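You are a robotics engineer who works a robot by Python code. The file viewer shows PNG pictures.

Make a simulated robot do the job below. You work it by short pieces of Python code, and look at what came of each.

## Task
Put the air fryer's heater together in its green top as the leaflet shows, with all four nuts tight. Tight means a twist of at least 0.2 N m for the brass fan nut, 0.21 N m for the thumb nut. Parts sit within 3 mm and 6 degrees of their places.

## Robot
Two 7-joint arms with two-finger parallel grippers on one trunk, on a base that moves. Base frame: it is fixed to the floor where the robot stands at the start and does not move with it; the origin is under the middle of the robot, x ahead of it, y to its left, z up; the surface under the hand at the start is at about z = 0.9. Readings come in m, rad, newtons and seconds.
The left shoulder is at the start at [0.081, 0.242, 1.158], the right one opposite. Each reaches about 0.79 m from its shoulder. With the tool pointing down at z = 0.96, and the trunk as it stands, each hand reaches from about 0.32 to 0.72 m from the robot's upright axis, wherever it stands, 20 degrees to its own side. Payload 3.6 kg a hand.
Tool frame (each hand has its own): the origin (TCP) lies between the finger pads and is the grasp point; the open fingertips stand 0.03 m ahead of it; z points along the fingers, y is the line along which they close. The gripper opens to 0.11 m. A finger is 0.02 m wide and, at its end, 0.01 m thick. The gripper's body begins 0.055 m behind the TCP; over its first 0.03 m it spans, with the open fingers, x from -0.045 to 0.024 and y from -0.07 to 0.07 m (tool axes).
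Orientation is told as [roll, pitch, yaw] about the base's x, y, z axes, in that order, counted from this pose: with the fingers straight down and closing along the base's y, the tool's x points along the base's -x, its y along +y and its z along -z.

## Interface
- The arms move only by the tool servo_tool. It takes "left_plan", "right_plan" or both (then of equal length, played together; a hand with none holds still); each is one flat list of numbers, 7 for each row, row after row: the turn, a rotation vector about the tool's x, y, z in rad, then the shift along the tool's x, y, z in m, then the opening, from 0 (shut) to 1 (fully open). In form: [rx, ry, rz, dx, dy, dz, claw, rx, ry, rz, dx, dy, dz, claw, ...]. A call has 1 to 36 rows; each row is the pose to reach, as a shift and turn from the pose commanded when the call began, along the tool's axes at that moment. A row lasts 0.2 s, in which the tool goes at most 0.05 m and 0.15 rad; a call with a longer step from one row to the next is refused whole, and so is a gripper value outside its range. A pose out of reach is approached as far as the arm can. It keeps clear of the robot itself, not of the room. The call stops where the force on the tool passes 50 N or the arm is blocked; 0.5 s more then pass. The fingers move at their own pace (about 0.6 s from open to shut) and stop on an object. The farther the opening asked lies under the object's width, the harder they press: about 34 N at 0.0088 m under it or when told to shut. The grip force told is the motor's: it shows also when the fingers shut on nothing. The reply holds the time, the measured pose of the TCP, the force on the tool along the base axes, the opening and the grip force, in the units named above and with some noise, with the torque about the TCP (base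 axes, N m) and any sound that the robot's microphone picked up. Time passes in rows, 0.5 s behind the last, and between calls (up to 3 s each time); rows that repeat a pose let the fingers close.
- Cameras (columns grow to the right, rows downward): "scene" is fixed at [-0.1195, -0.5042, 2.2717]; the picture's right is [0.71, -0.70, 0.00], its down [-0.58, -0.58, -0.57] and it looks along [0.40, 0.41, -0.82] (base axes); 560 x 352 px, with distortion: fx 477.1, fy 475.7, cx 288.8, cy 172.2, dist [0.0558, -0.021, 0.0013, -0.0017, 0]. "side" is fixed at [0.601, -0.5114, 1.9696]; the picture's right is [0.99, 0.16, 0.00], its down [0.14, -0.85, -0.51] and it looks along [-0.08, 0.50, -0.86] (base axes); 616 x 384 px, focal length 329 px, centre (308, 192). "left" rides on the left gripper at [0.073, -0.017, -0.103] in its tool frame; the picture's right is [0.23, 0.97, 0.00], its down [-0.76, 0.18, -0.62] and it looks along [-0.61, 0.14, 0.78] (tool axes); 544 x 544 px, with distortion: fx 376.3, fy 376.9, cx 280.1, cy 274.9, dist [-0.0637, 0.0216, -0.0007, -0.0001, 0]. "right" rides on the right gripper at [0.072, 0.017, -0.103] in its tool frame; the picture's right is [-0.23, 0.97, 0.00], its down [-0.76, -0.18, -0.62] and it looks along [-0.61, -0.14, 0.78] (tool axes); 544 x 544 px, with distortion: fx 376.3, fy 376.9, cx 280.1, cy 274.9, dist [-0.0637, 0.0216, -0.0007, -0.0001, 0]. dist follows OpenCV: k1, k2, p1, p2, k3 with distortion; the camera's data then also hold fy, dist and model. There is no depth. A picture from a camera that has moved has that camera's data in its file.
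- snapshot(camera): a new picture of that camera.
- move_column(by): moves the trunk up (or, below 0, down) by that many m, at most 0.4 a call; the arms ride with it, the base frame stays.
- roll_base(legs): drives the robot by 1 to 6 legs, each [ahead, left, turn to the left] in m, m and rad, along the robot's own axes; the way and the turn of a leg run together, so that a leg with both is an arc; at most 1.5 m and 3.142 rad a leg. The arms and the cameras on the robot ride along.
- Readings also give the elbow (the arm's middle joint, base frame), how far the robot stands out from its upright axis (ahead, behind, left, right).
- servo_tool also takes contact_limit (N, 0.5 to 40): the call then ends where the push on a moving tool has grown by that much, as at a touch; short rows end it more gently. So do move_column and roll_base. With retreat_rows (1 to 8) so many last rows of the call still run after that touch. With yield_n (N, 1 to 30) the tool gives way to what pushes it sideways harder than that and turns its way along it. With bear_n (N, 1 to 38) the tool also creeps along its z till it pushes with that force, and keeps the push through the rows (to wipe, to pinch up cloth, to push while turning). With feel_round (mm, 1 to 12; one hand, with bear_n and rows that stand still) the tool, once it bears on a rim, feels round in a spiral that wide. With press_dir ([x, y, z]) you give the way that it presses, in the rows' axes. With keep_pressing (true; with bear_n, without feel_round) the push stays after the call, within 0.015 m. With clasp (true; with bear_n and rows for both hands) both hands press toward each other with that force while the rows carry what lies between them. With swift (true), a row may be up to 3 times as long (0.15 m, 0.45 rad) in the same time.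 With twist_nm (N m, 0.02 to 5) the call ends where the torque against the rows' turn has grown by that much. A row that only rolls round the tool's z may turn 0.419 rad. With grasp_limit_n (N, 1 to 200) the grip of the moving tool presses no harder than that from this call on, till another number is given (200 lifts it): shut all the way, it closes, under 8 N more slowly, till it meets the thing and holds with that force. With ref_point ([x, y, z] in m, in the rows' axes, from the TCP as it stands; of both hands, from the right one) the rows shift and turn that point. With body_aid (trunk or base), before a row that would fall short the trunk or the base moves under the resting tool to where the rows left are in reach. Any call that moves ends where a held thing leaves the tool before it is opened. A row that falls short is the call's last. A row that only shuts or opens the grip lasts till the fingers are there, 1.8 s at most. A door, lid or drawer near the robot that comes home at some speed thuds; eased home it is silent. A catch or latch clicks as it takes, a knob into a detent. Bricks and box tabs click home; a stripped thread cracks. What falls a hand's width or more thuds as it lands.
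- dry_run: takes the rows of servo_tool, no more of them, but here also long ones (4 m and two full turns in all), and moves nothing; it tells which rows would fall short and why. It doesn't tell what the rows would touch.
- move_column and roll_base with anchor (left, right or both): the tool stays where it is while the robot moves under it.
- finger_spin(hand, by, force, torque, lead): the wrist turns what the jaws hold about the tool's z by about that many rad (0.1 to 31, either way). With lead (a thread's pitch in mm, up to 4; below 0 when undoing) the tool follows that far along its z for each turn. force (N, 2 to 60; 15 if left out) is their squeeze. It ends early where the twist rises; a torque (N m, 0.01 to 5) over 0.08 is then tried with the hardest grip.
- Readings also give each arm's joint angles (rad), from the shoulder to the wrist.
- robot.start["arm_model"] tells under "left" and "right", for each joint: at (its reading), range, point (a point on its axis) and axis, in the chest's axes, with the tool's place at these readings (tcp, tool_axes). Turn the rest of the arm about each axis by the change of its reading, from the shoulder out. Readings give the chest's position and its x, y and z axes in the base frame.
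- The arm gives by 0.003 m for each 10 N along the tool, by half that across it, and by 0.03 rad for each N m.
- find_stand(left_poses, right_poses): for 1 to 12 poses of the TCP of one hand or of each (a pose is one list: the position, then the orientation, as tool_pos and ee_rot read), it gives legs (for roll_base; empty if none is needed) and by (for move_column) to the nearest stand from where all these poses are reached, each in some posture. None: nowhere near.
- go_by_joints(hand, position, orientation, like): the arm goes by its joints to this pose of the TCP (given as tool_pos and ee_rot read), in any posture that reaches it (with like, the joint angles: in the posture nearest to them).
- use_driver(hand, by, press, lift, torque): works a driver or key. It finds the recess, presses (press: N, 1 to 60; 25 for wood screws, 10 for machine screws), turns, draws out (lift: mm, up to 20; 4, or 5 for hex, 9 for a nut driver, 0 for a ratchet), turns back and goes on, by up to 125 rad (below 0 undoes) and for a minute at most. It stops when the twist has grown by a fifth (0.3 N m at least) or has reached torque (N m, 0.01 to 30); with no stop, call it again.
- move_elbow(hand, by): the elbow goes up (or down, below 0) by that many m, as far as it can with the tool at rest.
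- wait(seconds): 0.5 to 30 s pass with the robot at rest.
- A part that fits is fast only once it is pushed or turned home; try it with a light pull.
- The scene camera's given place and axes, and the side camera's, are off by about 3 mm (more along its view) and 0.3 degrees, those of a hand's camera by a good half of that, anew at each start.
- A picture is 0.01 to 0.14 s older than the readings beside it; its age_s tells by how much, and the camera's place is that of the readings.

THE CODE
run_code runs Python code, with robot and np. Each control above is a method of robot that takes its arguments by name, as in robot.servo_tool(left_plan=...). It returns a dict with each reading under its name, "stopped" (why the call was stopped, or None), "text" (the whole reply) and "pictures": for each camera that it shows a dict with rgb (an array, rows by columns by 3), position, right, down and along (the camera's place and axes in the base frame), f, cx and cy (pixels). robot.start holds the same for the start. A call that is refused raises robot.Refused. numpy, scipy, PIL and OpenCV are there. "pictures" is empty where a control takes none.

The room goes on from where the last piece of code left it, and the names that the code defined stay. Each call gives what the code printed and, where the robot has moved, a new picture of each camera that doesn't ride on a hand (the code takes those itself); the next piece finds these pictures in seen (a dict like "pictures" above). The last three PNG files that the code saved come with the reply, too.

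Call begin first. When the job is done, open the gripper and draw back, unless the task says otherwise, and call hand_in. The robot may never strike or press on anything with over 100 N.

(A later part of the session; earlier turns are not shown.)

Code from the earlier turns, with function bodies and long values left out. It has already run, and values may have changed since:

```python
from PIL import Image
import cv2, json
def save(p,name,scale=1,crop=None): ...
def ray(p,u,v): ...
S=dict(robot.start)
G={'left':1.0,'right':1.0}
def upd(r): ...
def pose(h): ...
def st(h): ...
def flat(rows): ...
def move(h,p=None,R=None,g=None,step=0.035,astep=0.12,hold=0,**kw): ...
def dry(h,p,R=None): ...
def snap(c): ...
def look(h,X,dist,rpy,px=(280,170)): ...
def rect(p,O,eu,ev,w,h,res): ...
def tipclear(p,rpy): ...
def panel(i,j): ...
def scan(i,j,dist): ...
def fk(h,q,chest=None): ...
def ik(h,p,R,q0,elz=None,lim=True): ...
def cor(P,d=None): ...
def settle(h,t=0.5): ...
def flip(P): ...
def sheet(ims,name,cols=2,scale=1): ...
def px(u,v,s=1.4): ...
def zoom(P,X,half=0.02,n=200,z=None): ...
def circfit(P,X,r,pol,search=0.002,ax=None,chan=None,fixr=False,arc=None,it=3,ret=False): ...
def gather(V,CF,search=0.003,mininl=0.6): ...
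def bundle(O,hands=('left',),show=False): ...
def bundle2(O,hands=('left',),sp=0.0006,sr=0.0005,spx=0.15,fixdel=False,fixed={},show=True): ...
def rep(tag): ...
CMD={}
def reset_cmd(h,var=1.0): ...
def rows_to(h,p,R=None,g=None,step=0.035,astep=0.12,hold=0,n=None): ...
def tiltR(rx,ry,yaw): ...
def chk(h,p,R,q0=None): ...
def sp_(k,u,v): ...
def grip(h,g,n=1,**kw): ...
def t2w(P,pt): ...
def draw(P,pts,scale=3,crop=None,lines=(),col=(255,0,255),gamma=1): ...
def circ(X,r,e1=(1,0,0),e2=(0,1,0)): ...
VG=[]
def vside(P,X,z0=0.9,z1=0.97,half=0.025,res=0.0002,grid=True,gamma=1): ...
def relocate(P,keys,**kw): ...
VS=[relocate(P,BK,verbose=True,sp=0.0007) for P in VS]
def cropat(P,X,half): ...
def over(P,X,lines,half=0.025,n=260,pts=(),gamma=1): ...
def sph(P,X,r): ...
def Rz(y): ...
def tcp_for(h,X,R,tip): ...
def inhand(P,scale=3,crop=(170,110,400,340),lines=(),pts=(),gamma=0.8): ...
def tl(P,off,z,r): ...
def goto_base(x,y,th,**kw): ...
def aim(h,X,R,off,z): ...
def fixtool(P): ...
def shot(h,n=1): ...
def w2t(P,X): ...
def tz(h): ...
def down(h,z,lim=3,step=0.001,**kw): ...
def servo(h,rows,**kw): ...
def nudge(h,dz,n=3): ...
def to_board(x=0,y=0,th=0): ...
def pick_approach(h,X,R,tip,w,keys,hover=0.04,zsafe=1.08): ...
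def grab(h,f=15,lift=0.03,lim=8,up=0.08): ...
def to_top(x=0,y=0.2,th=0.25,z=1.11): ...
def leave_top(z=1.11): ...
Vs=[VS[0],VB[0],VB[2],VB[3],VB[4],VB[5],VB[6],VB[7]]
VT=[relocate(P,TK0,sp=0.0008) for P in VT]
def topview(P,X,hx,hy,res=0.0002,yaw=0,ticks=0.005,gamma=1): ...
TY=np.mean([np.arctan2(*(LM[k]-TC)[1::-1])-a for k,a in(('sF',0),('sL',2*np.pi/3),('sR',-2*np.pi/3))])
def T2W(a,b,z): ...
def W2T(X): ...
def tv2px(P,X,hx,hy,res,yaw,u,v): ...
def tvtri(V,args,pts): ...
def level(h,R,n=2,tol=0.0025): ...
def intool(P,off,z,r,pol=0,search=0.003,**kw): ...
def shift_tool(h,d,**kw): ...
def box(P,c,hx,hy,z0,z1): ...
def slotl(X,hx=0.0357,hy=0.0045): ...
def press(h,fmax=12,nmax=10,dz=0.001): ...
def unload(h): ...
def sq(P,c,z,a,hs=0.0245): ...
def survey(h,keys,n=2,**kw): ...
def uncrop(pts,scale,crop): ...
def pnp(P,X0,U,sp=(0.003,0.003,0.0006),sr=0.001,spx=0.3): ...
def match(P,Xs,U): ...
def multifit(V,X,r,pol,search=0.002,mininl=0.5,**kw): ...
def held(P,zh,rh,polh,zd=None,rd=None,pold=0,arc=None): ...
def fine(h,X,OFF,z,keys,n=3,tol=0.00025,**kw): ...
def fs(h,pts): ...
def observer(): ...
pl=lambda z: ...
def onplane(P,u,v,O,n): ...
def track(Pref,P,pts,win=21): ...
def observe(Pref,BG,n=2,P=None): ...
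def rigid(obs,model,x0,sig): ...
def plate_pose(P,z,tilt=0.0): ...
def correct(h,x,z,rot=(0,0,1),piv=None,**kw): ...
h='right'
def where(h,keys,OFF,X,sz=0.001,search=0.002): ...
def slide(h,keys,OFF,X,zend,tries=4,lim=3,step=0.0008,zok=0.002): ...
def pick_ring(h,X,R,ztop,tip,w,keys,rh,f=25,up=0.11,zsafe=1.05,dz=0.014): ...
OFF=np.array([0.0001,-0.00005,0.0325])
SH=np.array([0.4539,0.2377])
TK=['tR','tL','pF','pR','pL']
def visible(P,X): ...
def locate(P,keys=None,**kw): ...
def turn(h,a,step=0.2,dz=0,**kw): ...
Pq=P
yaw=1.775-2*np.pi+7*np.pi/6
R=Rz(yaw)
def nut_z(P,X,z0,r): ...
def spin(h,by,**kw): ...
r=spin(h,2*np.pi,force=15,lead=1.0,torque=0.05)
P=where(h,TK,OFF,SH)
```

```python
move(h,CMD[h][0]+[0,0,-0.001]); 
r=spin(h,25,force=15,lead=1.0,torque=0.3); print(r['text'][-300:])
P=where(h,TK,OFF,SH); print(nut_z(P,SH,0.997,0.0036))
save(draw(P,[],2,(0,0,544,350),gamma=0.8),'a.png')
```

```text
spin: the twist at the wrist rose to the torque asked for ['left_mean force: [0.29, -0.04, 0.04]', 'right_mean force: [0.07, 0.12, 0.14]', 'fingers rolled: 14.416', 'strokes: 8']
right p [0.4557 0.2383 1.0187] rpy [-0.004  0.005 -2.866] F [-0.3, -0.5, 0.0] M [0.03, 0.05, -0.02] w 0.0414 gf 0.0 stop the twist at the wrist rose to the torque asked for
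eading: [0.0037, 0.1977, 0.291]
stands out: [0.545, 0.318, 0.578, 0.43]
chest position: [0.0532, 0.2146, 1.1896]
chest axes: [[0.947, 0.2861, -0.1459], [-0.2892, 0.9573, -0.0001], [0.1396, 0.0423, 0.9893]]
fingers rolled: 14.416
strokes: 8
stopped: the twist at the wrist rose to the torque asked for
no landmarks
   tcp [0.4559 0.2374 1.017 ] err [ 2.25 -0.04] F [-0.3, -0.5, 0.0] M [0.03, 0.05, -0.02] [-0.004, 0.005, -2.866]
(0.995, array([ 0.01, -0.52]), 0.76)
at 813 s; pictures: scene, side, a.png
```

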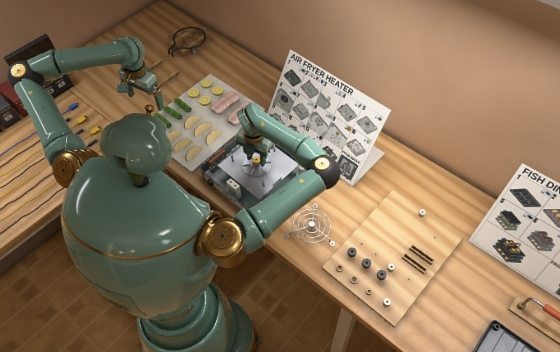

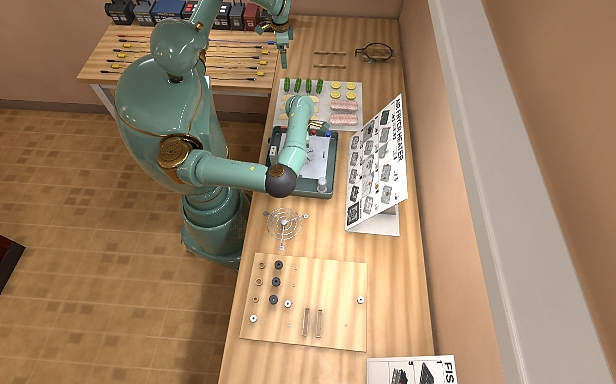

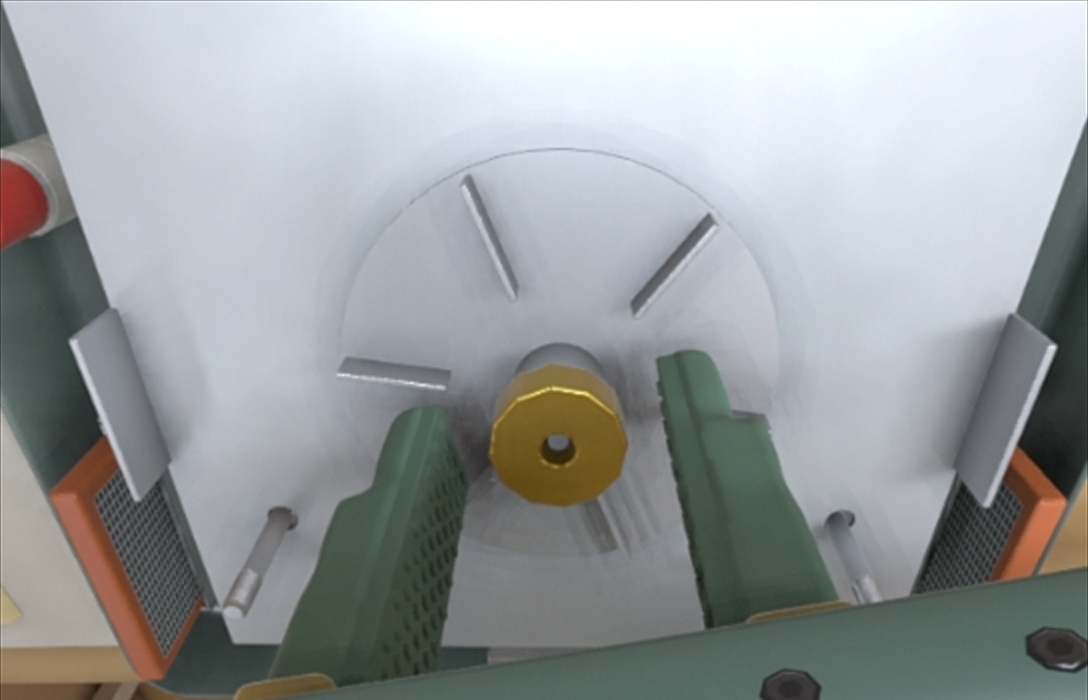

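```python
def mean_wrench(h,n=3):
    M=[];F=[]
    for k in range(n):
        upd(robot.wait(seconds=0.5)); M.append(S[h+'_moment']); F.append(S[h+'_contact_force'])
    return np.mean(F,0),np.mean(M,0)
def torque_test(h,tmax=0.27,amax=0.2,da=0.006,w=0.04):
    F,M0=mean_wrench(h,2)
    grip(h,0,2,grasp_limit_n=200); F,M=mean_wrench(h,2); print('gripped w',S[h+'_grip_width'],'F',F,'M',M,'M0',M0); y0=S[h+'_ee_rot'][2]; tot=0
    while tot<amax:
        servo(h,[[0,0,da,0,0,0,0]]*2); tot+=da
        mz=S[h+'_moment'][2]
        if mz>0.12: F,M=mean_wrench(h,3); mz=M[2]
        print('cmd %.3f yaw %.3f Mz %.3f'%(tot,y0-S[h+'_ee_rot'][2],mz),S[h+'_contact_force'])
        if mz>tmax: break
    grip(h,w/0.11,2); reset_cmd(h)
c=intool(P,(0,0),0.021,0.0036,1); print(c['t'])
torque_test(h)
```

```text
[-0.0015 -0.0001  0.021 ]
gripped w 0.0256 F [0.3  0.2  0.15] M [-0.04  0.03  0.  ] M0 [0.005 0.    0.01 ]
cmd 0.006 yaw 0.000 Mz 0.010 [-0.9, 0.3, 0.2]
cmd 0.012 yaw 0.008 Mz 0.000 [-0.7, 0.1, -0.7]
cmd 0.018 yaw 0.016 Mz 0.060 [-1.1, 0.5, 0.7]
cmd 0.024 yaw 0.016 Mz 0.070 [0.0, 1.0, 0.1]
cmd 0.030 yaw 0.020 Mz 0.100 [2.1, 1.3, -0.2]
cmd 0.036 yaw 0.026 Mz 0.100 [0.9, 2.8, -0.5]
cmd 0.042 yaw 0.039 Mz 0.083 [1.5, 1.8, 1.0]
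cmd 0.048 yaw 0.043 Mz 0.120 [0.6, 1.2, 0.5]
cmd 0.054 yaw 0.051 Mz 0.060 [1.4, 2.1, 1.8]
cmd 0.060 yaw 0.058 Mz 0.073 [0.5, 1.2, -0.2]
cmd 0.066 yaw 0.058 Mz 0.080 [0.7, 1.3, -0.5]
cmd 0.072 yaw 0.063 Mz 0.070 [1.3, 2.1, 0.5]
cmd 0.078 yaw 0.073 Mz 0.083 [1.3, 1.2, -1.0]
cmd 0.084 yaw 0.080 Mz 0.067 [0.5, 1.2, -0.2]
cmd 0.090 yaw 0.084 Mz 0.087 [0.1, 0.1, -0.2]
cmd 0.096 yaw 0.092 Mz 0.077 [-0.2, 1.8, -1.2]
cmd 0.102 yaw 0.098 Mz 0.073 [0.8, 2.1, -0.9]
cmd 0.108 yaw 0.098 Mz 0.100 [0.5, 1.9, -0.3]
cmd 0.114 yaw 0.106 Mz 0.070 [0.2, -1.8, 0.3]
cmd 0.120 yaw 0.115 Mz 0.090 [1.2, 1.9, -0.1]
cmd 0.126 yaw 0.122 Mz 0.103 [1.3, 2.2, 0.5]
cmd 0.132 yaw 0.126 Mz 0.120 [0.9, 1.2, -0.1]
cmd 0.138 yaw 0.131 Mz 0.120 [0.4, 1.9, 0.7]
cmd 0.144 yaw 0.139 Mz 0.057 [0.3, 0.9, 0.0]
cmd 0.150 yaw 0.144 Mz 0.120 [0.6, 1.0, -0.7]
cmd 0.156 yaw 0.148 Mz 0.120 [0.1, 2.1, 0.2]
cmd 0.162 yaw 0.154 Mz 0.077 [1.9, 2.2, 1.6]
cmd 0.168 yaw 0.159 Mz 0.120 [0.4, 1.3, -0.3]
cmd 0.174 yaw 0.168 Mz 0.083 [2.6, -0.2, 1.7]
cmd 0.180 yaw 0.173 Mz 0.120 [3.5, -1.2, 2.1]
cmd 0.186 yaw 0.177 Mz 0.100 [1.4, -1.6, -0.5]
cmd 0.192 yaw 0.185 Mz 0.103 [1.7, 0.2, 0.6]
cmd 0.198 yaw 0.191 Mz 0.080 [2.1, -1.1, 0.6]
cmd 0.204 yaw 0.198 Mz 0.093 [1.4, 1.2, 2.1]
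at 858 s; pictures: scene, side
```

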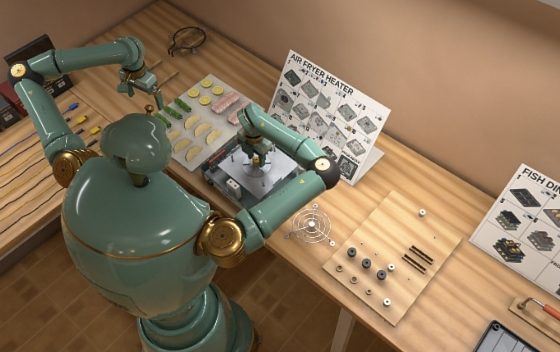

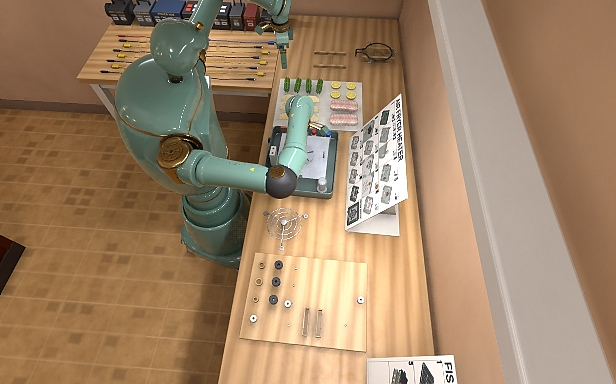

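```python
P2=shot(h,2); st(h)
TK=['tR','tL','pF','pR','pL']
sheet([topview(Q,[*SH,0.997],0.018,0.018,0.00007,TY,gamma=0.8) for Q in(P,P2)]+[topview(Q,[*SH,0.975],0.11,0.11,0.00043,TY) for Q in(P,P2)],'a.png',2)
```

```text
right p [0.4557 0.2379 1.0189] rpy [-0.002  0.004 -3.065] F [-0.6, 0.8, -0.8] M [0.0, -0.01, 0.0] w 0.0404 gf 0.0 stop None
at 858 s; pictures: a.png
```

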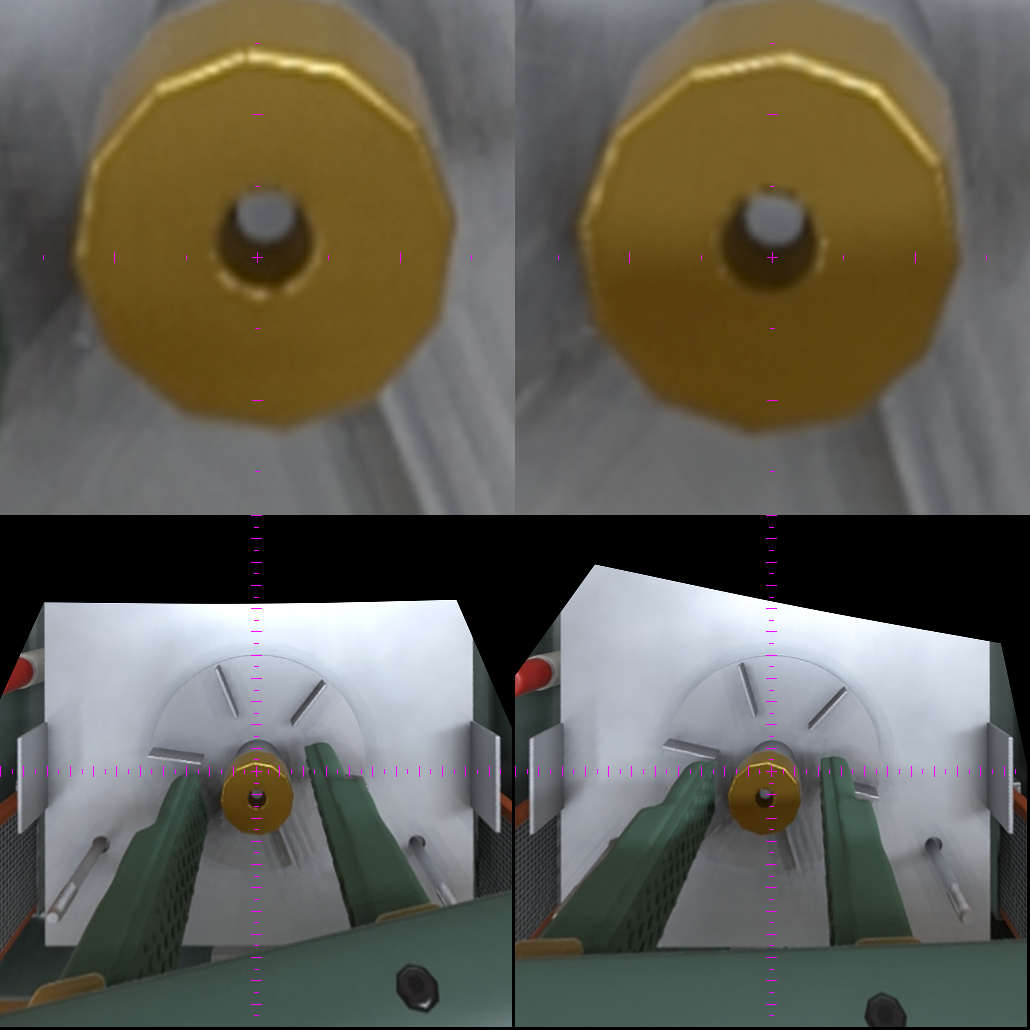

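```python
c=intool(P2,(0,0),0.021,0.0036,1); print(c['t'])
shift_tool(h,[c['t'][0]*0.7,c['t'][1],0])
grip(h,0,2,grasp_limit_n=200); st(h); y0=S[h+'_ee_rot'][2]; tot=0
for k in range(8):
    r=servo(h,[[0,0,0.025*(i+1),0,0,0.025*(i+1)/6283,0] for i in range(4)],twist_nm=0.3); m1=S[h+'_moment'][2]
    ms=[]
    for j in range(4): upd(robot.wait(seconds=0.5)); ms.append(S[h+'_moment'][2])
    print('yaw %.3f'%((y0-S[h+'_ee_rot'][2]+np.pi)%(2*np.pi)-np.pi),'Mz',m1,ms,S[h+'_contact_force'],S[h+'_grip_width'])
    if r['stopped'] or np.mean(ms)>0.24: break
P3=shot(h,2)
sheet([topview(Q,[*SH,0.975],0.11,0.11,0.00035,TY) for Q in(P2,P3)],'a.png',2)
```

```text
[-0.001  -0.0005  0.021 ]
right p [0.4552 0.2368 1.0206] rpy [-0.004  0.004 -3.065] F [0.5, -0.4, 0.0] M [0.08, 0.03, -0.02] w 0.0254 gf 33.6 stop None
STOPPED: stopped in row 3 (right hand): the torque grew by the amount asked; the commanded pose is now the measured one
yaw 0.016 Mz -0.03 [0.02, -0.02, 0.04, 0.0] [-0.1, 0.9, -0.3] 0.0254
at 862 s; pictures: scene, side, a.png
```

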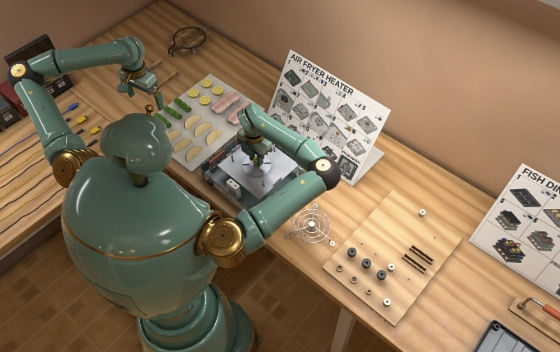

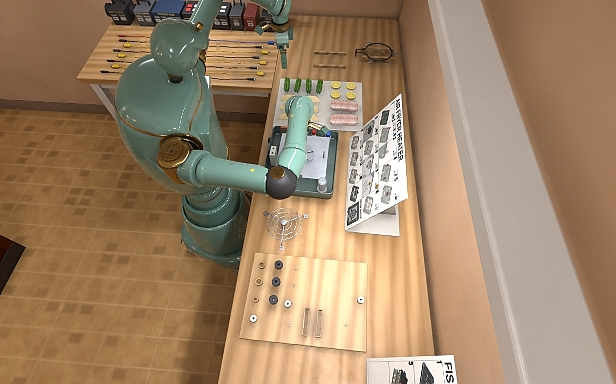

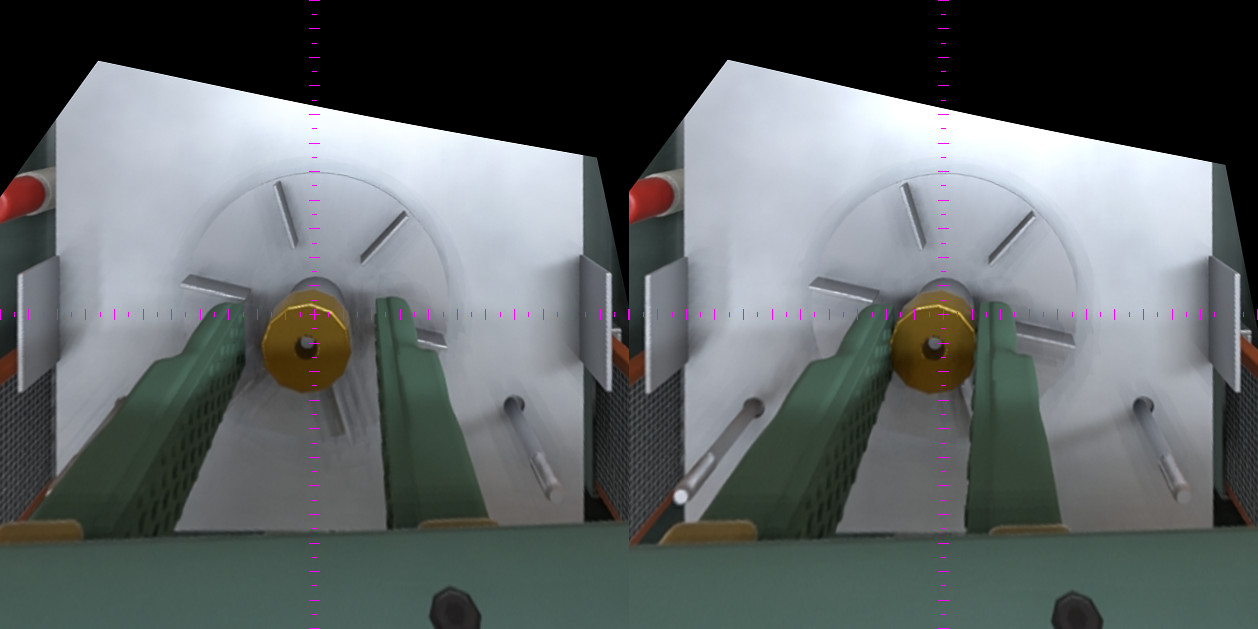

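```python
def slowturn(h,rate,tw,n=36):
    y0=S[h+'_ee_rot'][2]; t0=S['time_s']
    r=servo(h,[[0,0,rate*0.2*(i+1),0,0,0,0] for i in range(n)],twist_nm=tw,quiet=True)
    print('rate',rate,'tw',tw,'->',(r['stopped'] or '')[:60],'turned %.3f'%((y0-S[h+'_ee_rot'][2]+np.pi)%(2*np.pi)-np.pi),'t %.1f'%(S['time_s']-t0),'M',S[h+'_moment'],'F',S[h+'_contact_force']); return r
slowturn(h,0.005,0.15); slowturn(h,0.005,0.22); slowturn(h,0.015,0.22); slowturn(h,0.04,0.25)
```

```text
rate 0.005 tw 0.15 ->  turned 0.035 t 8.5 M [0.06, -0.04, 0.06] F [0.8, 0.4, 1.6]
rate 0.005 tw 0.22 ->  turned 0.037 t 7.7 M [0.02, -0.03, 0.12] F [0.2, 0.0, -1.0]
rate 0.015 tw 0.22 ->  turned 0.104 t 8.0 M [-0.01, -0.03, 0.12] F [-1.2, -1.3, 0.3]
rate 0.04 tw 0.25 ->  turned 0.283 t 11.6 M [0.02, -0.03, 0.26] F [-0.4, 0.3, -0.1]
at 898 s; pictures: scene, side
```

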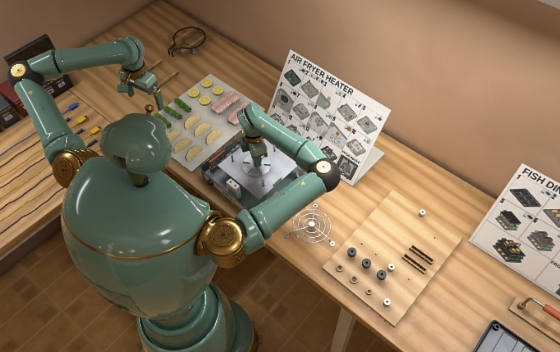

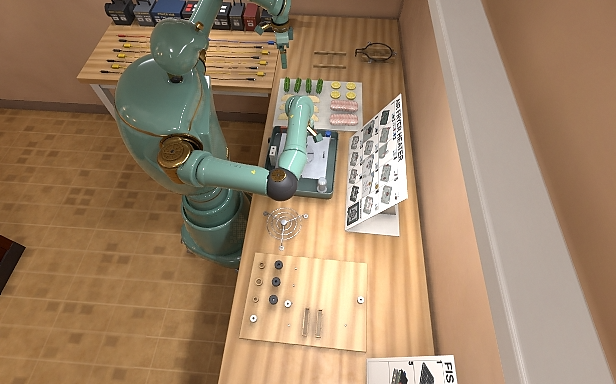

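```python
def mz(h,n=6):
    ms=[]
    for j in range(n): upd(robot.wait(seconds=0.5)); ms.append(S[h+'_moment'][2])
    print('   Mz mean %.3f'%np.mean(ms),ms,'yaw',S[h+'_ee_rot'][2],'w',S[h+'_grip_width'],'F',S[h+'_contact_force']); return np.mean(ms)
m=mz(h,10)
P4=shot(h,2)
sheet([topview(Q,[*SH,0.975],0.11,0.11,0.00035,TY) for Q in(P3,P4)],'a.png',2)
```

```text
Mz mean 0.105 [0.16, 0.09, 0.09, 0.1, 0.12, 0.08, 0.13, 0.11, 0.1, 0.07] yaw 2.736 w 0.0254 F [-0.7, 1.2, -0.1]
at 903 s; pictures: scene, side, a.png
```

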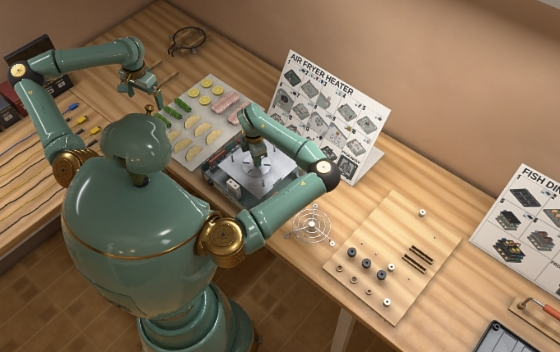

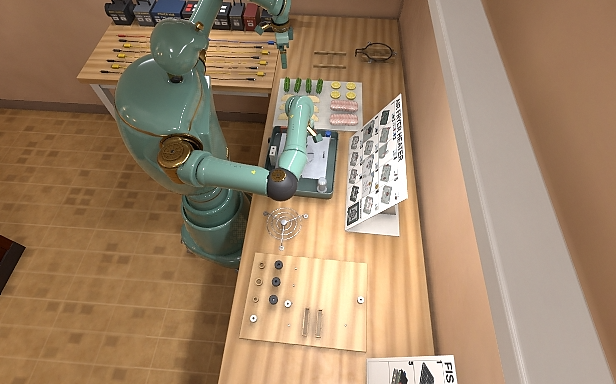

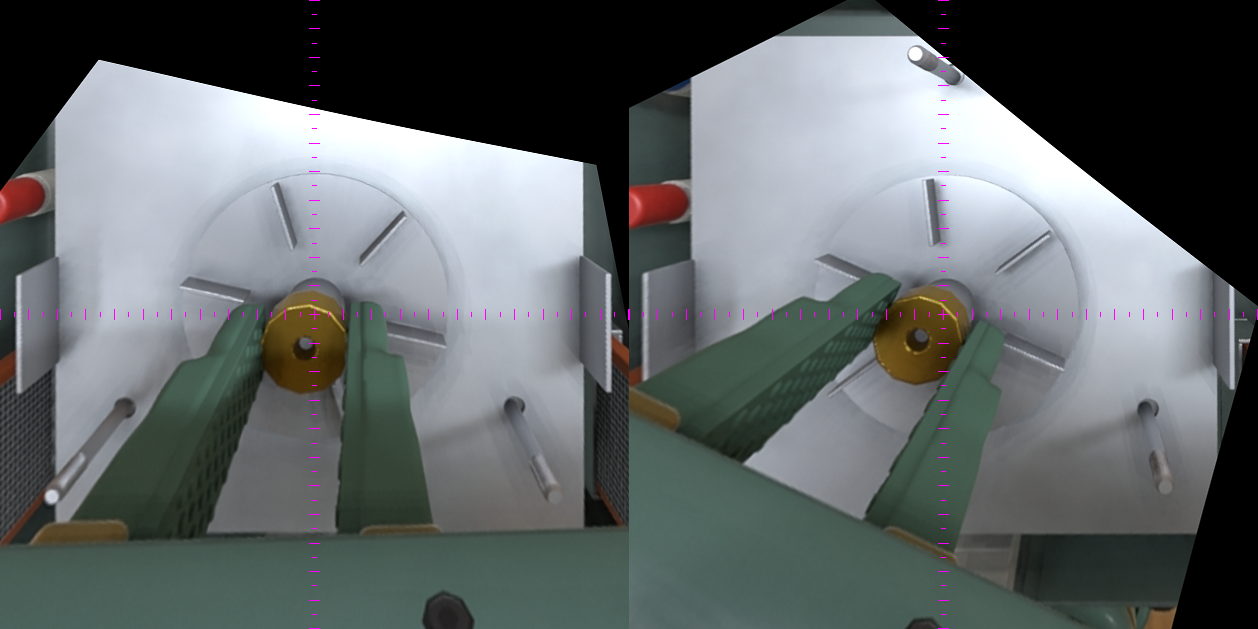

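```python
YA=S[h+'_ee_rot'][2]
def th(): return (YA-S[h+'_ee_rot'][2]+np.pi)%(2*np.pi)-np.pi
def tturn(a,rate,tw):
    n=max(1,int(round(abs(a)/rate/0.2))); a0=th(); t0=S['time_s']
    r=servo(h,[[0,0,a*(i+1)/n,0,0,0,0] for i in range(n)],twist_nm=tw,quiet=True)
    print('  a %.2f rate %.3f tw %.2f: %s  th %.3f -> %.3f  t %.1f  Mz %.2f Fz %.1f'%(a,rate,tw,'STOP' if r['stopped'] else 'free',a0,th(),S['time_s']-t0,S[h+'_moment'][2],S[h+'_contact_force'][2])); return r
tturn(-0.01,0.025,0.3)
r=tturn(-0.1,0.125,0.3)
r=tturn(-0.1,0.04,0.3); mz(h,4)
```

```text
a -0.01 rate 0.025 tw 0.30: free  th 0.000 -> 0.000  t 0.5  Mz 0.05 Fz -0.1
  a -0.10 rate 0.125 tw 0.30: free  th 0.000 -> -0.101  t 1.1  Mz -0.11 Fz -0.4
  a -0.10 rate 0.040 tw 0.30: free  th -0.101 -> -0.198  t 2.5  Mz -0.15 Fz -0.5
   Mz mean -0.030 [-0.02, -0.03, -0.03, -0.04] yaw 2.938 w 0.0253 F [-2.0, -0.4, 0.8]
at 910 s; pictures: scene, side
```

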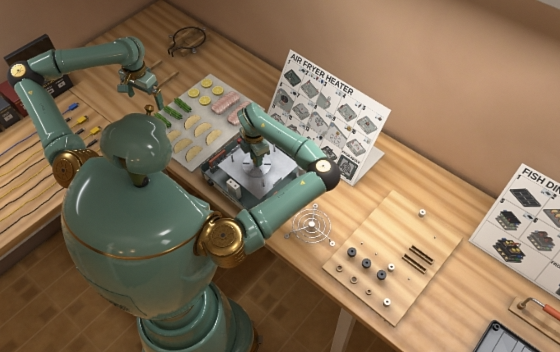

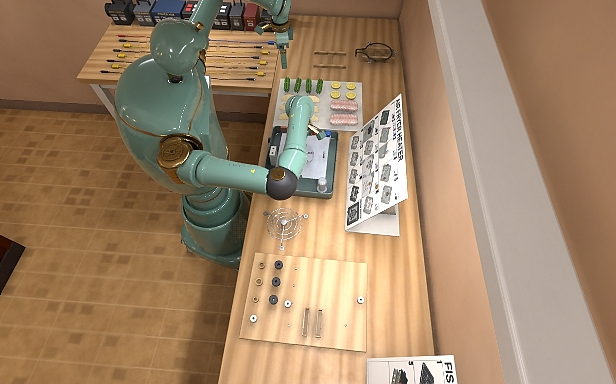

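```python
def sample(sign,ncalls,rate=0.04,n=6,tw=0.4,stop=None):
    out=[]
    for k in range(ncalls):
        t0=S['time_s']; r=servo(h,[[0,0,sign*rate*0.2*(i+1),0,0,0,0] for i in range(n)],twist_nm=tw,quiet=True)
        out.append((round(th(),3),S[h+'_moment'][2],round(S['time_s']-t0,1),'S' if r['stopped'] else ''))
        if r['stopped'] or (stop and len(out)>=3 and stop([o[1] for o in out[-3:]])): break
    print(out); return out
o1=sample(-1,26,stop=lambda m: max(np.abs(m))<0.04)
st(h)
```

```text
[(-0.25, -0.08, 2.0, ''), (-0.298, -0.07, 1.6, ''), (-0.34, -0.15, 1.4, ''), (-0.383, -0.23, 1.2, ''), (-0.437, -0.11, 1.5, ''), (-0.482, -0.16, 1.3, ''), (-0.529, -0.16, 1.3, ''), (-0.588, -0.07, 1.8, ''), (-0.63, -0.16, 1.4, ''), (-0.674, -0.17, 1.4, ''), (-0.722, -0.17, 1.2, ''), (-0.776, -0.15, 1.5, ''), (-0.817, -0.13, 1.2, ''), (-0.872, -0.15, 1.5, ''), (-0.923, -0.04, 1.7, ''), (-0.966, -0.16, 1.5, ''), (-1.012, -0.11, 1.4, ''), (-1.058, -0.16, 1.4, ''), (-1.11, -0.14, 1.4, ''), (-1.158, -0.16, 1.4, ''), (-1.209, -0.15, 1.5, ''), (-1.257, -0.09, 1.6, ''), (-1.302, -0.13, 1.3, ''), (-1.355, -0.11, 1.4, ''), (-1.403, -0.13, 1.4, ''), (-1.448, -0.07, 1.6, '')]
right p [0.4562 0.239  1.0191] rpy [ 0.002  0.006 -2.099] F [-0.9, -0.5, -0.7] M [0.09, -0.05, -0.07] w 0.0254 gf 34.4 stop None
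at 947 s; pictures: scene, side
```

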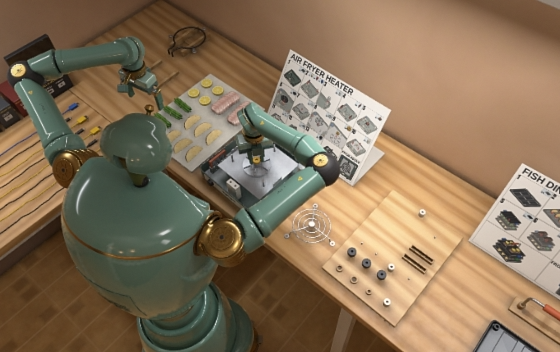

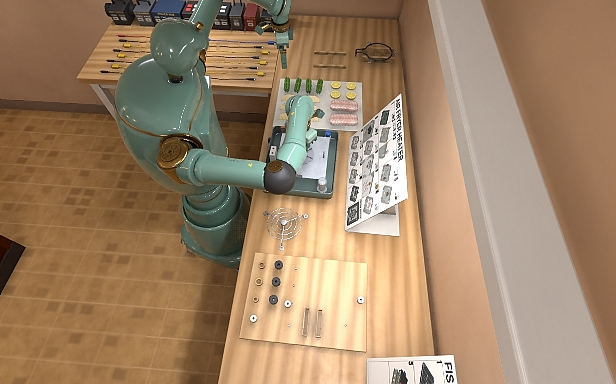

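```python
TH=[th(),S[h+'_ee_rot'][2]]
def th():
    y=S[h+'_ee_rot'][2]; TH[0]+=(TH[1]-y+np.pi)%(2*np.pi)-np.pi; TH[1]=y; return TH[0]
o2=sample(-1,30,rate=0.05,stop=lambda m: max(np.abs(m))<0.035)
st(h); print(S['right_joint angles'])
P5=shot(h,2)
sheet([topview(Q,[*SH,0.975],0.11,0.11,0.00035,TY) for Q in(P4,P5)],'a.png',2)
```

```text
[(-1.509, -0.1, 1.4, ''), (-1.564, -0.1, 1.4, ''), (-1.63, -0.09, 1.4, ''), (-1.688, -0.03, 1.8, ''), (-1.742, -0.09, 1.4, ''), (-1.806, -0.17, 1.3, ''), (-1.866, -0.09, 1.4, ''), (-1.926, -0.12, 1.3, ''), (-1.983, -0.15, 1.2, ''), (-2.046, -0.11, 1.4, ''), (-2.107, -0.08, 1.3, ''), (-2.167, -0.09, 1.4, ''), (-2.228, -0.15, 1.6, ''), (-2.289, -0.1, 1.5, ''), (-2.348, -0.08, 1.4, ''), (-2.408, -0.1, 1.3, ''), (-2.472, -0.11, 1.4, ''), (-2.531, -0.1, 1.4, ''), (-2.589, -0.1, 1.5, ''), (-2.651, -0.08, 1.6, ''), (-2.709, -0.1, 1.3, ''), (-2.769, -0.05, 1.3, ''), (-2.827, -0.07, 1.3, ''), (-2.887, -0.05, 1.3, ''), (-2.951, -0.11, 1.4, ''), (-3.007, -0.11, 1.4, ''), (-3.068, -0.07, 1.6, ''), (-3.13, -0.09, 1.5, ''), (-3.191, -0.08, 1.4, ''), (-3.252, -0.07, 1.7, '')]
right p [0.4544 0.2386 1.0193] rpy [ 0.008 -0.005 -0.295] F [1.6, -1.0, 0.3] M [-0.01, 0.0, -0.07] w 0.0254 gf 33.9 stop None
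[2.039, 0.483, -1.878, 1.892, -1.824, 1.593, -1.684]
at 990 s; pictures: scene, side, a.png
```

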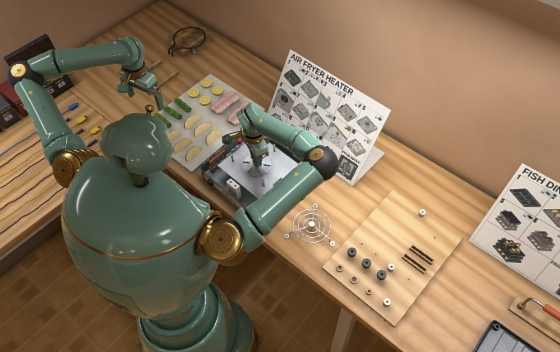

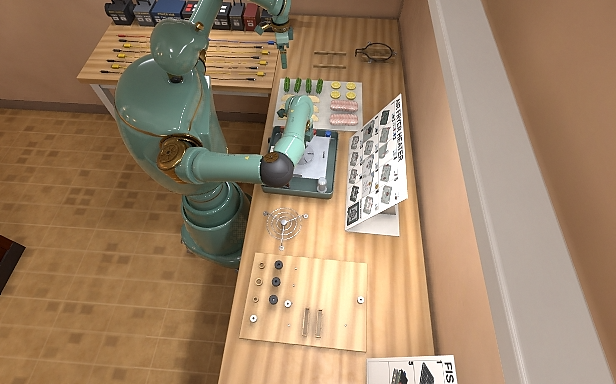

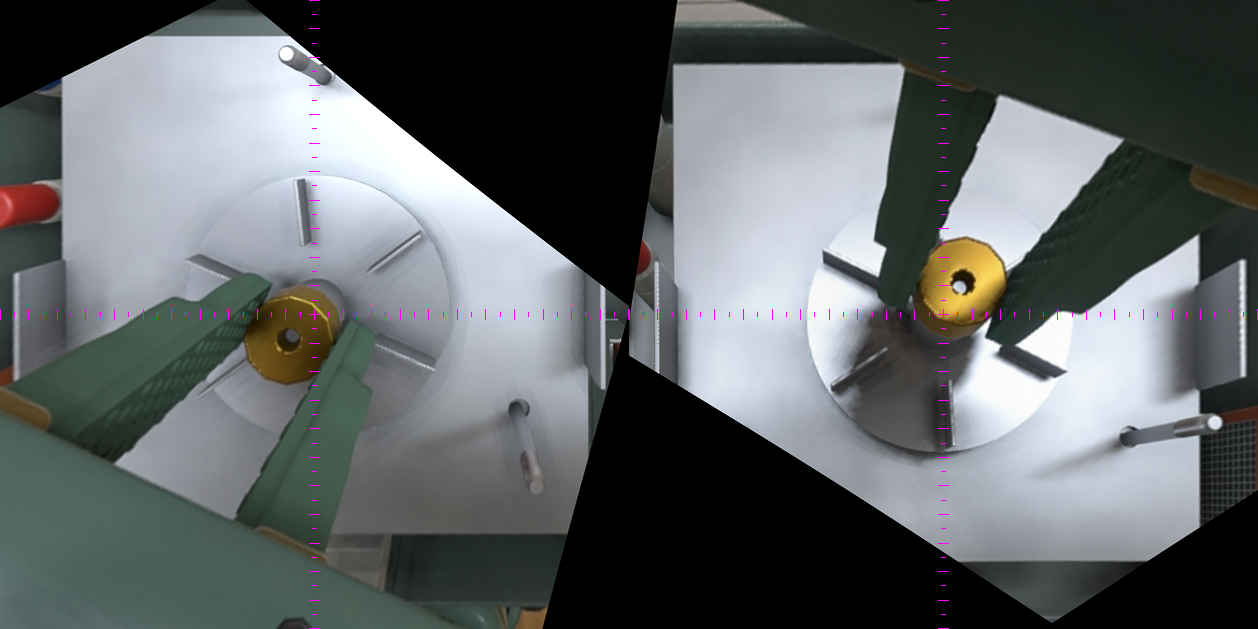

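```python
for tw in(0.12,0.18,0.24,0.30):
    if abs(S[h+'_moment'][2])>0.04:
        servo(h,[[0,0,-S[h+'_moment'][2]*0.03,0,0,0,0]]*2)
    m0=np.mean([upd(robot.wait(seconds=0.5))[h+'_moment'][2] for j in range(2)]); print('base Mz %.2f'%m0)
    for k in range(3):
        if th()>1.0: break
        r=tturn(1.2,0.25,tw)
        if r['stopped']: break
        servo(h,[[0,0,-0.003,0,0,0,0]]*2)
    if th()>1.0: break
    sample(1,3,rate=0.04); mz(h,3)
print(S['right_joint angles']); st(h)
```

```text
base Mz -0.03
  a 1.20 rate 0.250 tw 0.12: STOP  th -3.252 -> -2.633  t 4.4  Mz -0.06 Fz -0.5
[(-2.585, -0.02, 1.7, ''), (-2.542, 0.09, 1.3, ''), (-2.491, 0.12, 1.5, '')]
   Mz mean 0.030 [0.03, 0.01, 0.05] yaw -1.06 w 0.0253 F [2.2, 1.7, 1.9]
base Mz 0.05
  a 1.20 rate 0.250 tw 0.18: STOP  th -2.487 -> -1.322  t 7.4  Mz -0.06 Fz 0.0
[(-1.282, 0.14, 1.6, ''), (-1.236, 0.07, 1.6, ''), (-1.192, 0.15, 1.3, '')]
   Mz mean 0.067 [0.08, 0.04, 0.08] yaw -2.357 w 0.0253 F [2.9, -0.3, 1.0]
base Mz 0.08
  a 1.20 rate 0.250 tw 0.24: STOP  th -1.190 -> -0.705  t 3.8  Mz -0.02 Fz 0.5
[(-0.662, 0.15, 1.7, ''), (-0.613, 0.17, 1.5, ''), (-0.566, 0.22, 1.5, '')]
   Mz mean 0.100 [0.14, 0.11, 0.05] yaw -2.987 w 0.0254 F [2.4, -0.9, 0.0]
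base Mz 0.07
  a 1.20 rate 0.250 tw 0.30: STOP  th -0.560 -> -0.269  t 2.7  Mz -0.04 Fz 0.0
[(-0.233, 0.17, 1.7, ''), (-0.188, 0.27, 1.4, ''), (-0.14, 0.27, 1.4, '')]
   Mz mean 0.100 [0.12, 0.11, 0.07] yaw 2.871 w 0.0254 F [1.6, 2.1, 0.7]
[1.819, 0.515, -1.614, 1.895, -2.103, 1.883, 1.344]
right p [0.4549 0.237  1.0196] rpy [-0.003  0.016  2.871] F [1.6, 2.1, 0.7] M [0.0, 0.02, 0.07] w 0.0254 gf 33.9 stop None
at 1038 s; pictures: scene, side
```

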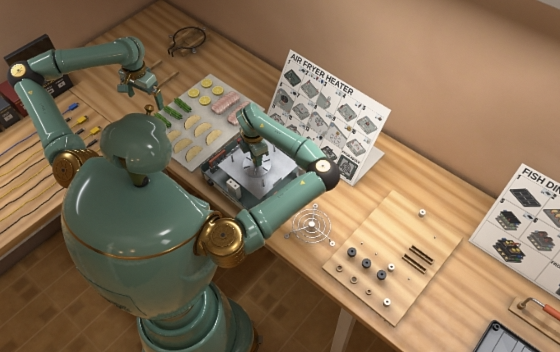

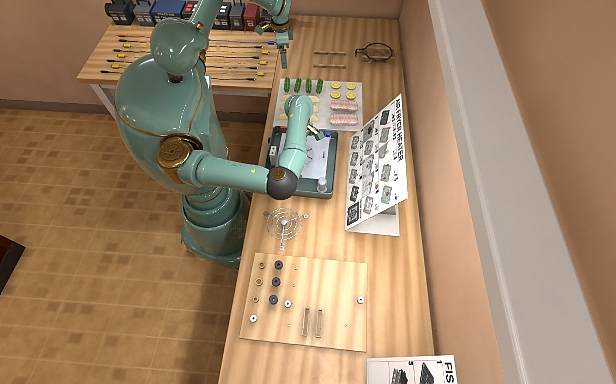

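```python
sample(1,3,rate=0.04,tw=0.4)
servo(h,[[0,0,-0.003,0,0,0,0]]*2)
grip(h,0.04/0.11,2); st(h); reset_cmd(h)
move(h,CMD[h][0]+[0,0,0.05],Rz(S[h+'_ee_rot'][2]),step=0.012)
move(h,None,Rz(-1.5),astep=0.14)
P=where(h,TK,OFF,SH,search=0.003); print(nut_z(P,SH,0.997,0.0036))
c=circfit(P,[*SH,0.9705],0.0482,0,0.003); print(c)
save(draw(P,[],2,(0,0,544,350),gamma=0.9),'a.png')
```

```text
[(-0.092, 0.25, 1.8, ''), (-0.044, 0.3, 1.4, ''), (0.002, 0.32, 1.4, '')]
right p [0.4547 0.2365 1.0201] rpy [-0.004  0.014  2.726] F [-0.6, -0.7, 0.2] M [0.0, 0.02, 0.03] w 0.0404 gf 0.1 stop None
   tcp [0.4542 0.2374 1.0678] err [ 0.29 -0.27] F [0.0, 0.1, 0.4] M [-0.02, -0.01, 0.0] [0.0, -0.002, -1.5]
(0.9977, array([ 0.37, -0.06]), 0.79)
{'X': array([0.4542, 0.2372, 0.9705]), 'r': 0.04801013996527693, 'inl': 0.6805555555555556, 'uv': array([278.8187, 150.0299])}
at 1050 s; pictures: scene, side, a.png
```

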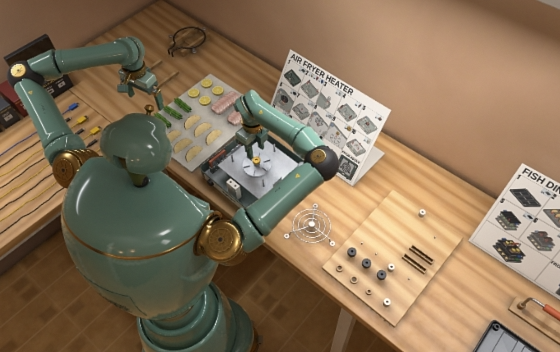

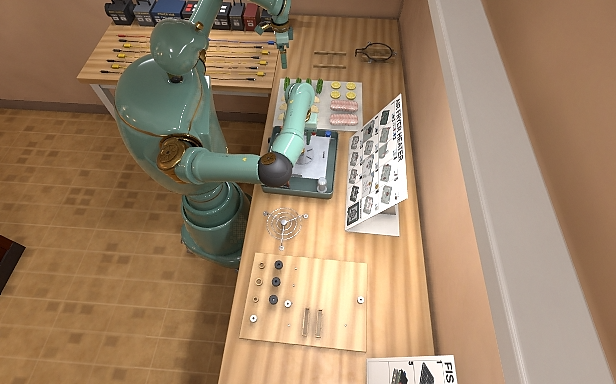

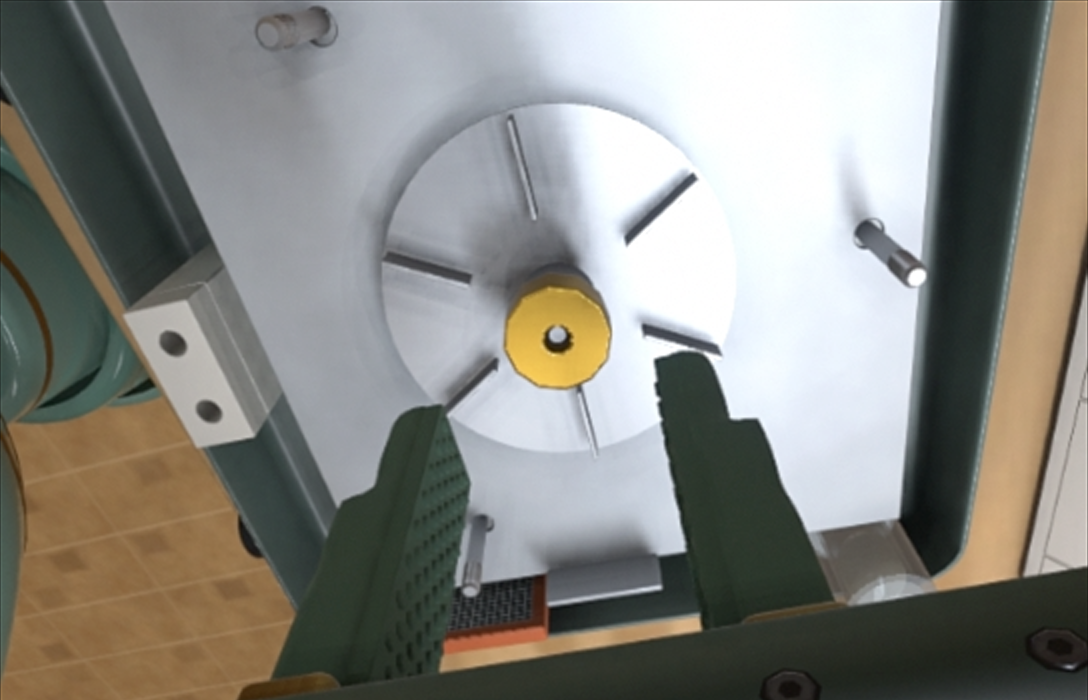

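```python
import inspect
import os,glob
print(os.getcwd(), sorted(glob.glob('*.png'),key=os.path.getmtime)[:40])
a=robot.snapshot(camera='scene')['pictures']['scene']; b=robot.snapshot(camera='side')['pictures']['side']
save(a,'a.png',2); save(b,'b.png',2)
P=shot('right'); save(P,'c.png',1.4); st('right')
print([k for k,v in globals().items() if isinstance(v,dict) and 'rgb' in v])
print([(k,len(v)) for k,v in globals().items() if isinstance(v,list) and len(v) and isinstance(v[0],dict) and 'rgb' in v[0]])
```

```text
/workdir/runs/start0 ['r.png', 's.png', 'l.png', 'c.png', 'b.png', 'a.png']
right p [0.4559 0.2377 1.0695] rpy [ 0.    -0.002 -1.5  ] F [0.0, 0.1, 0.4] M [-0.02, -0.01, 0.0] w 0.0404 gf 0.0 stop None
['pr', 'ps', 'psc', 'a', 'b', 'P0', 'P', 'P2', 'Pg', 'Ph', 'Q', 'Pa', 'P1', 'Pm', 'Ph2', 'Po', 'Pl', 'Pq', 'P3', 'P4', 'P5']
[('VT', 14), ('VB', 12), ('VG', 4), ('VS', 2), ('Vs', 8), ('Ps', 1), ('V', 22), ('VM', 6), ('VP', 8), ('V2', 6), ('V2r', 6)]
at 1050 s; pictures: a.png, b.png, c.png
```

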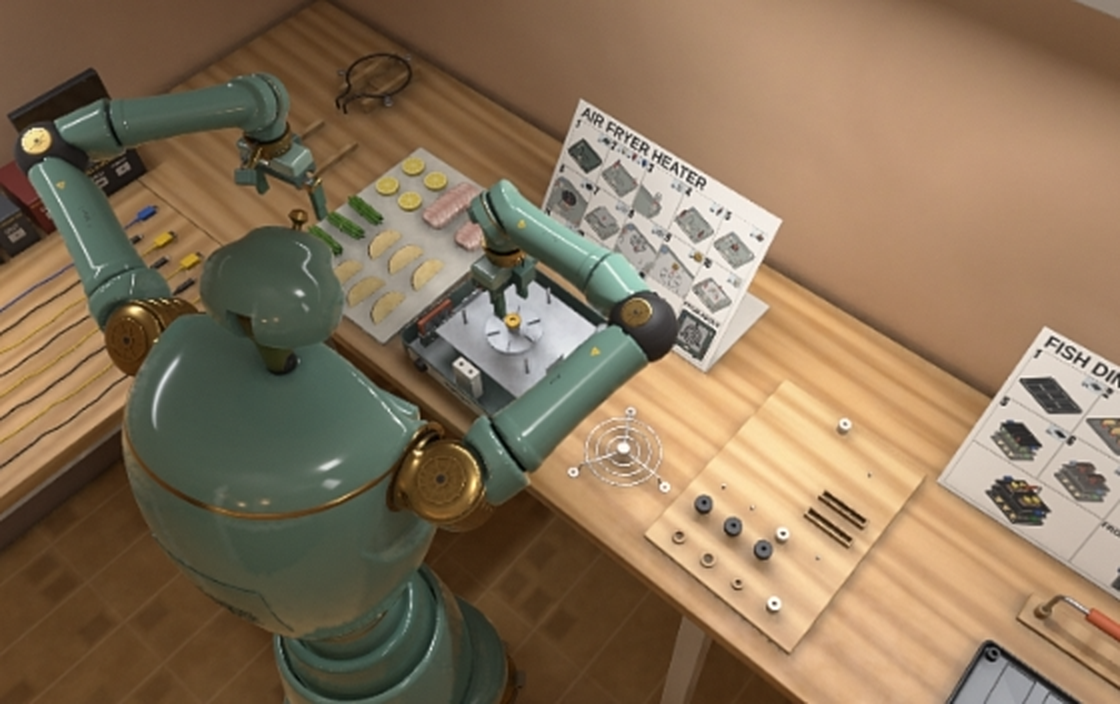

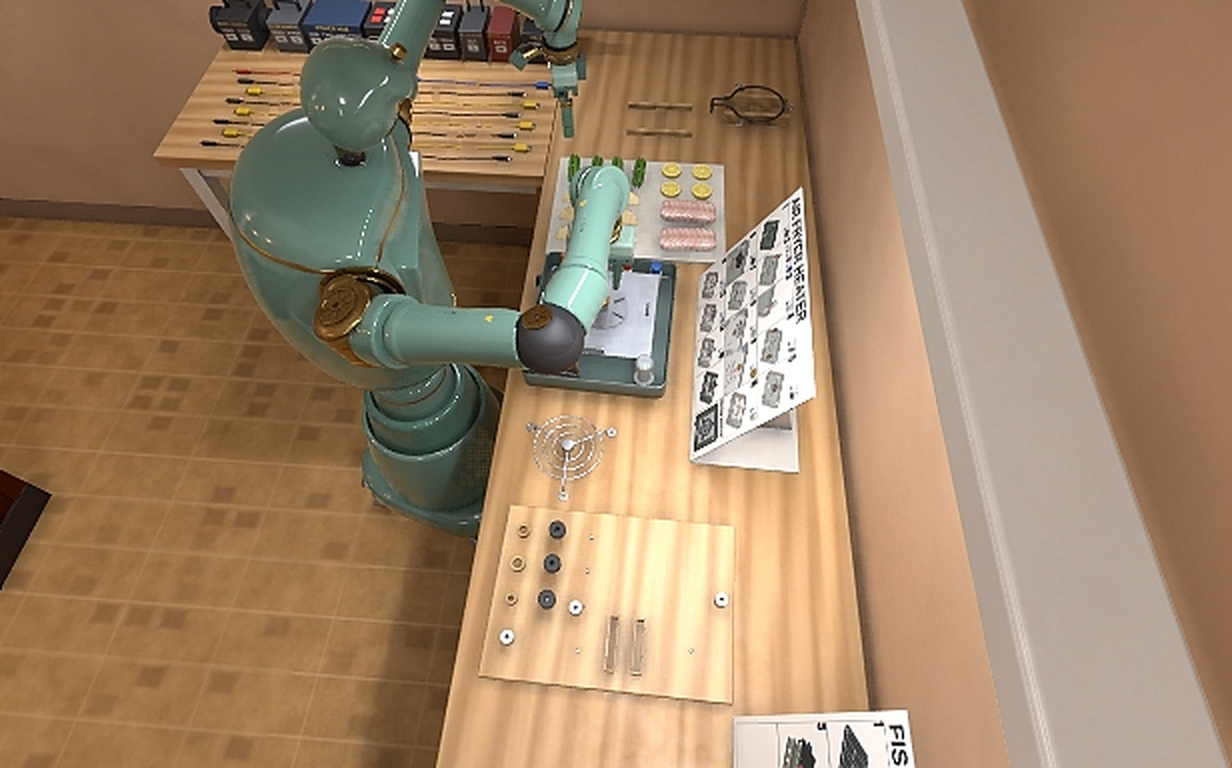

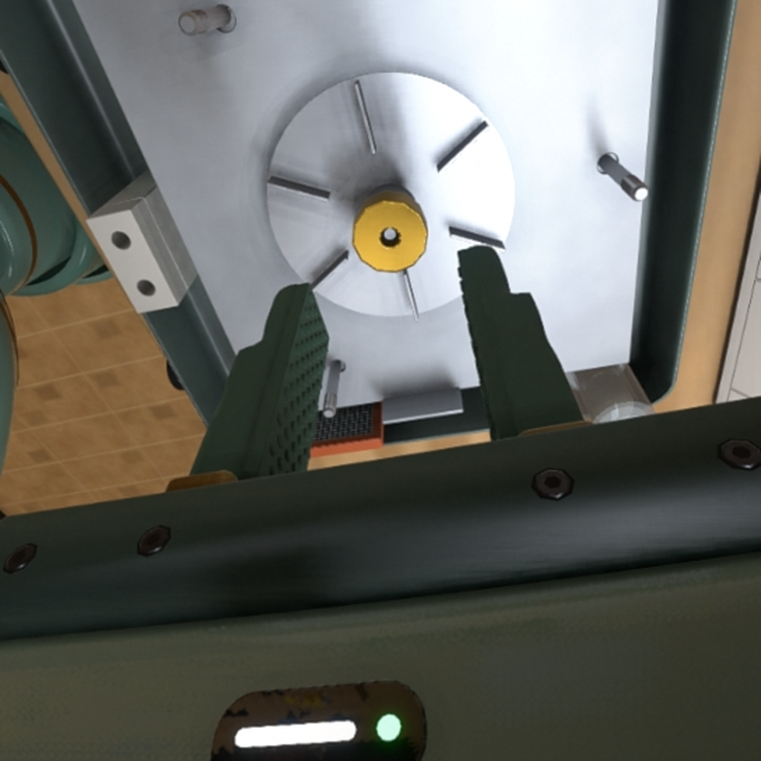

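```python
ims=[cv2.resize(P['rgb'],(200,200)) for P in VS+Vs+VG+VT]
sheet(ims,'a.png',cols=7)
for f in ['r.png','s.png','l.png']: print(f,Image.open(f).size)
```

```text
r.png (870, 870)
s.png (800, 850)
l.png (1088, 1088)
at 1050 s; pictures: a.png
```

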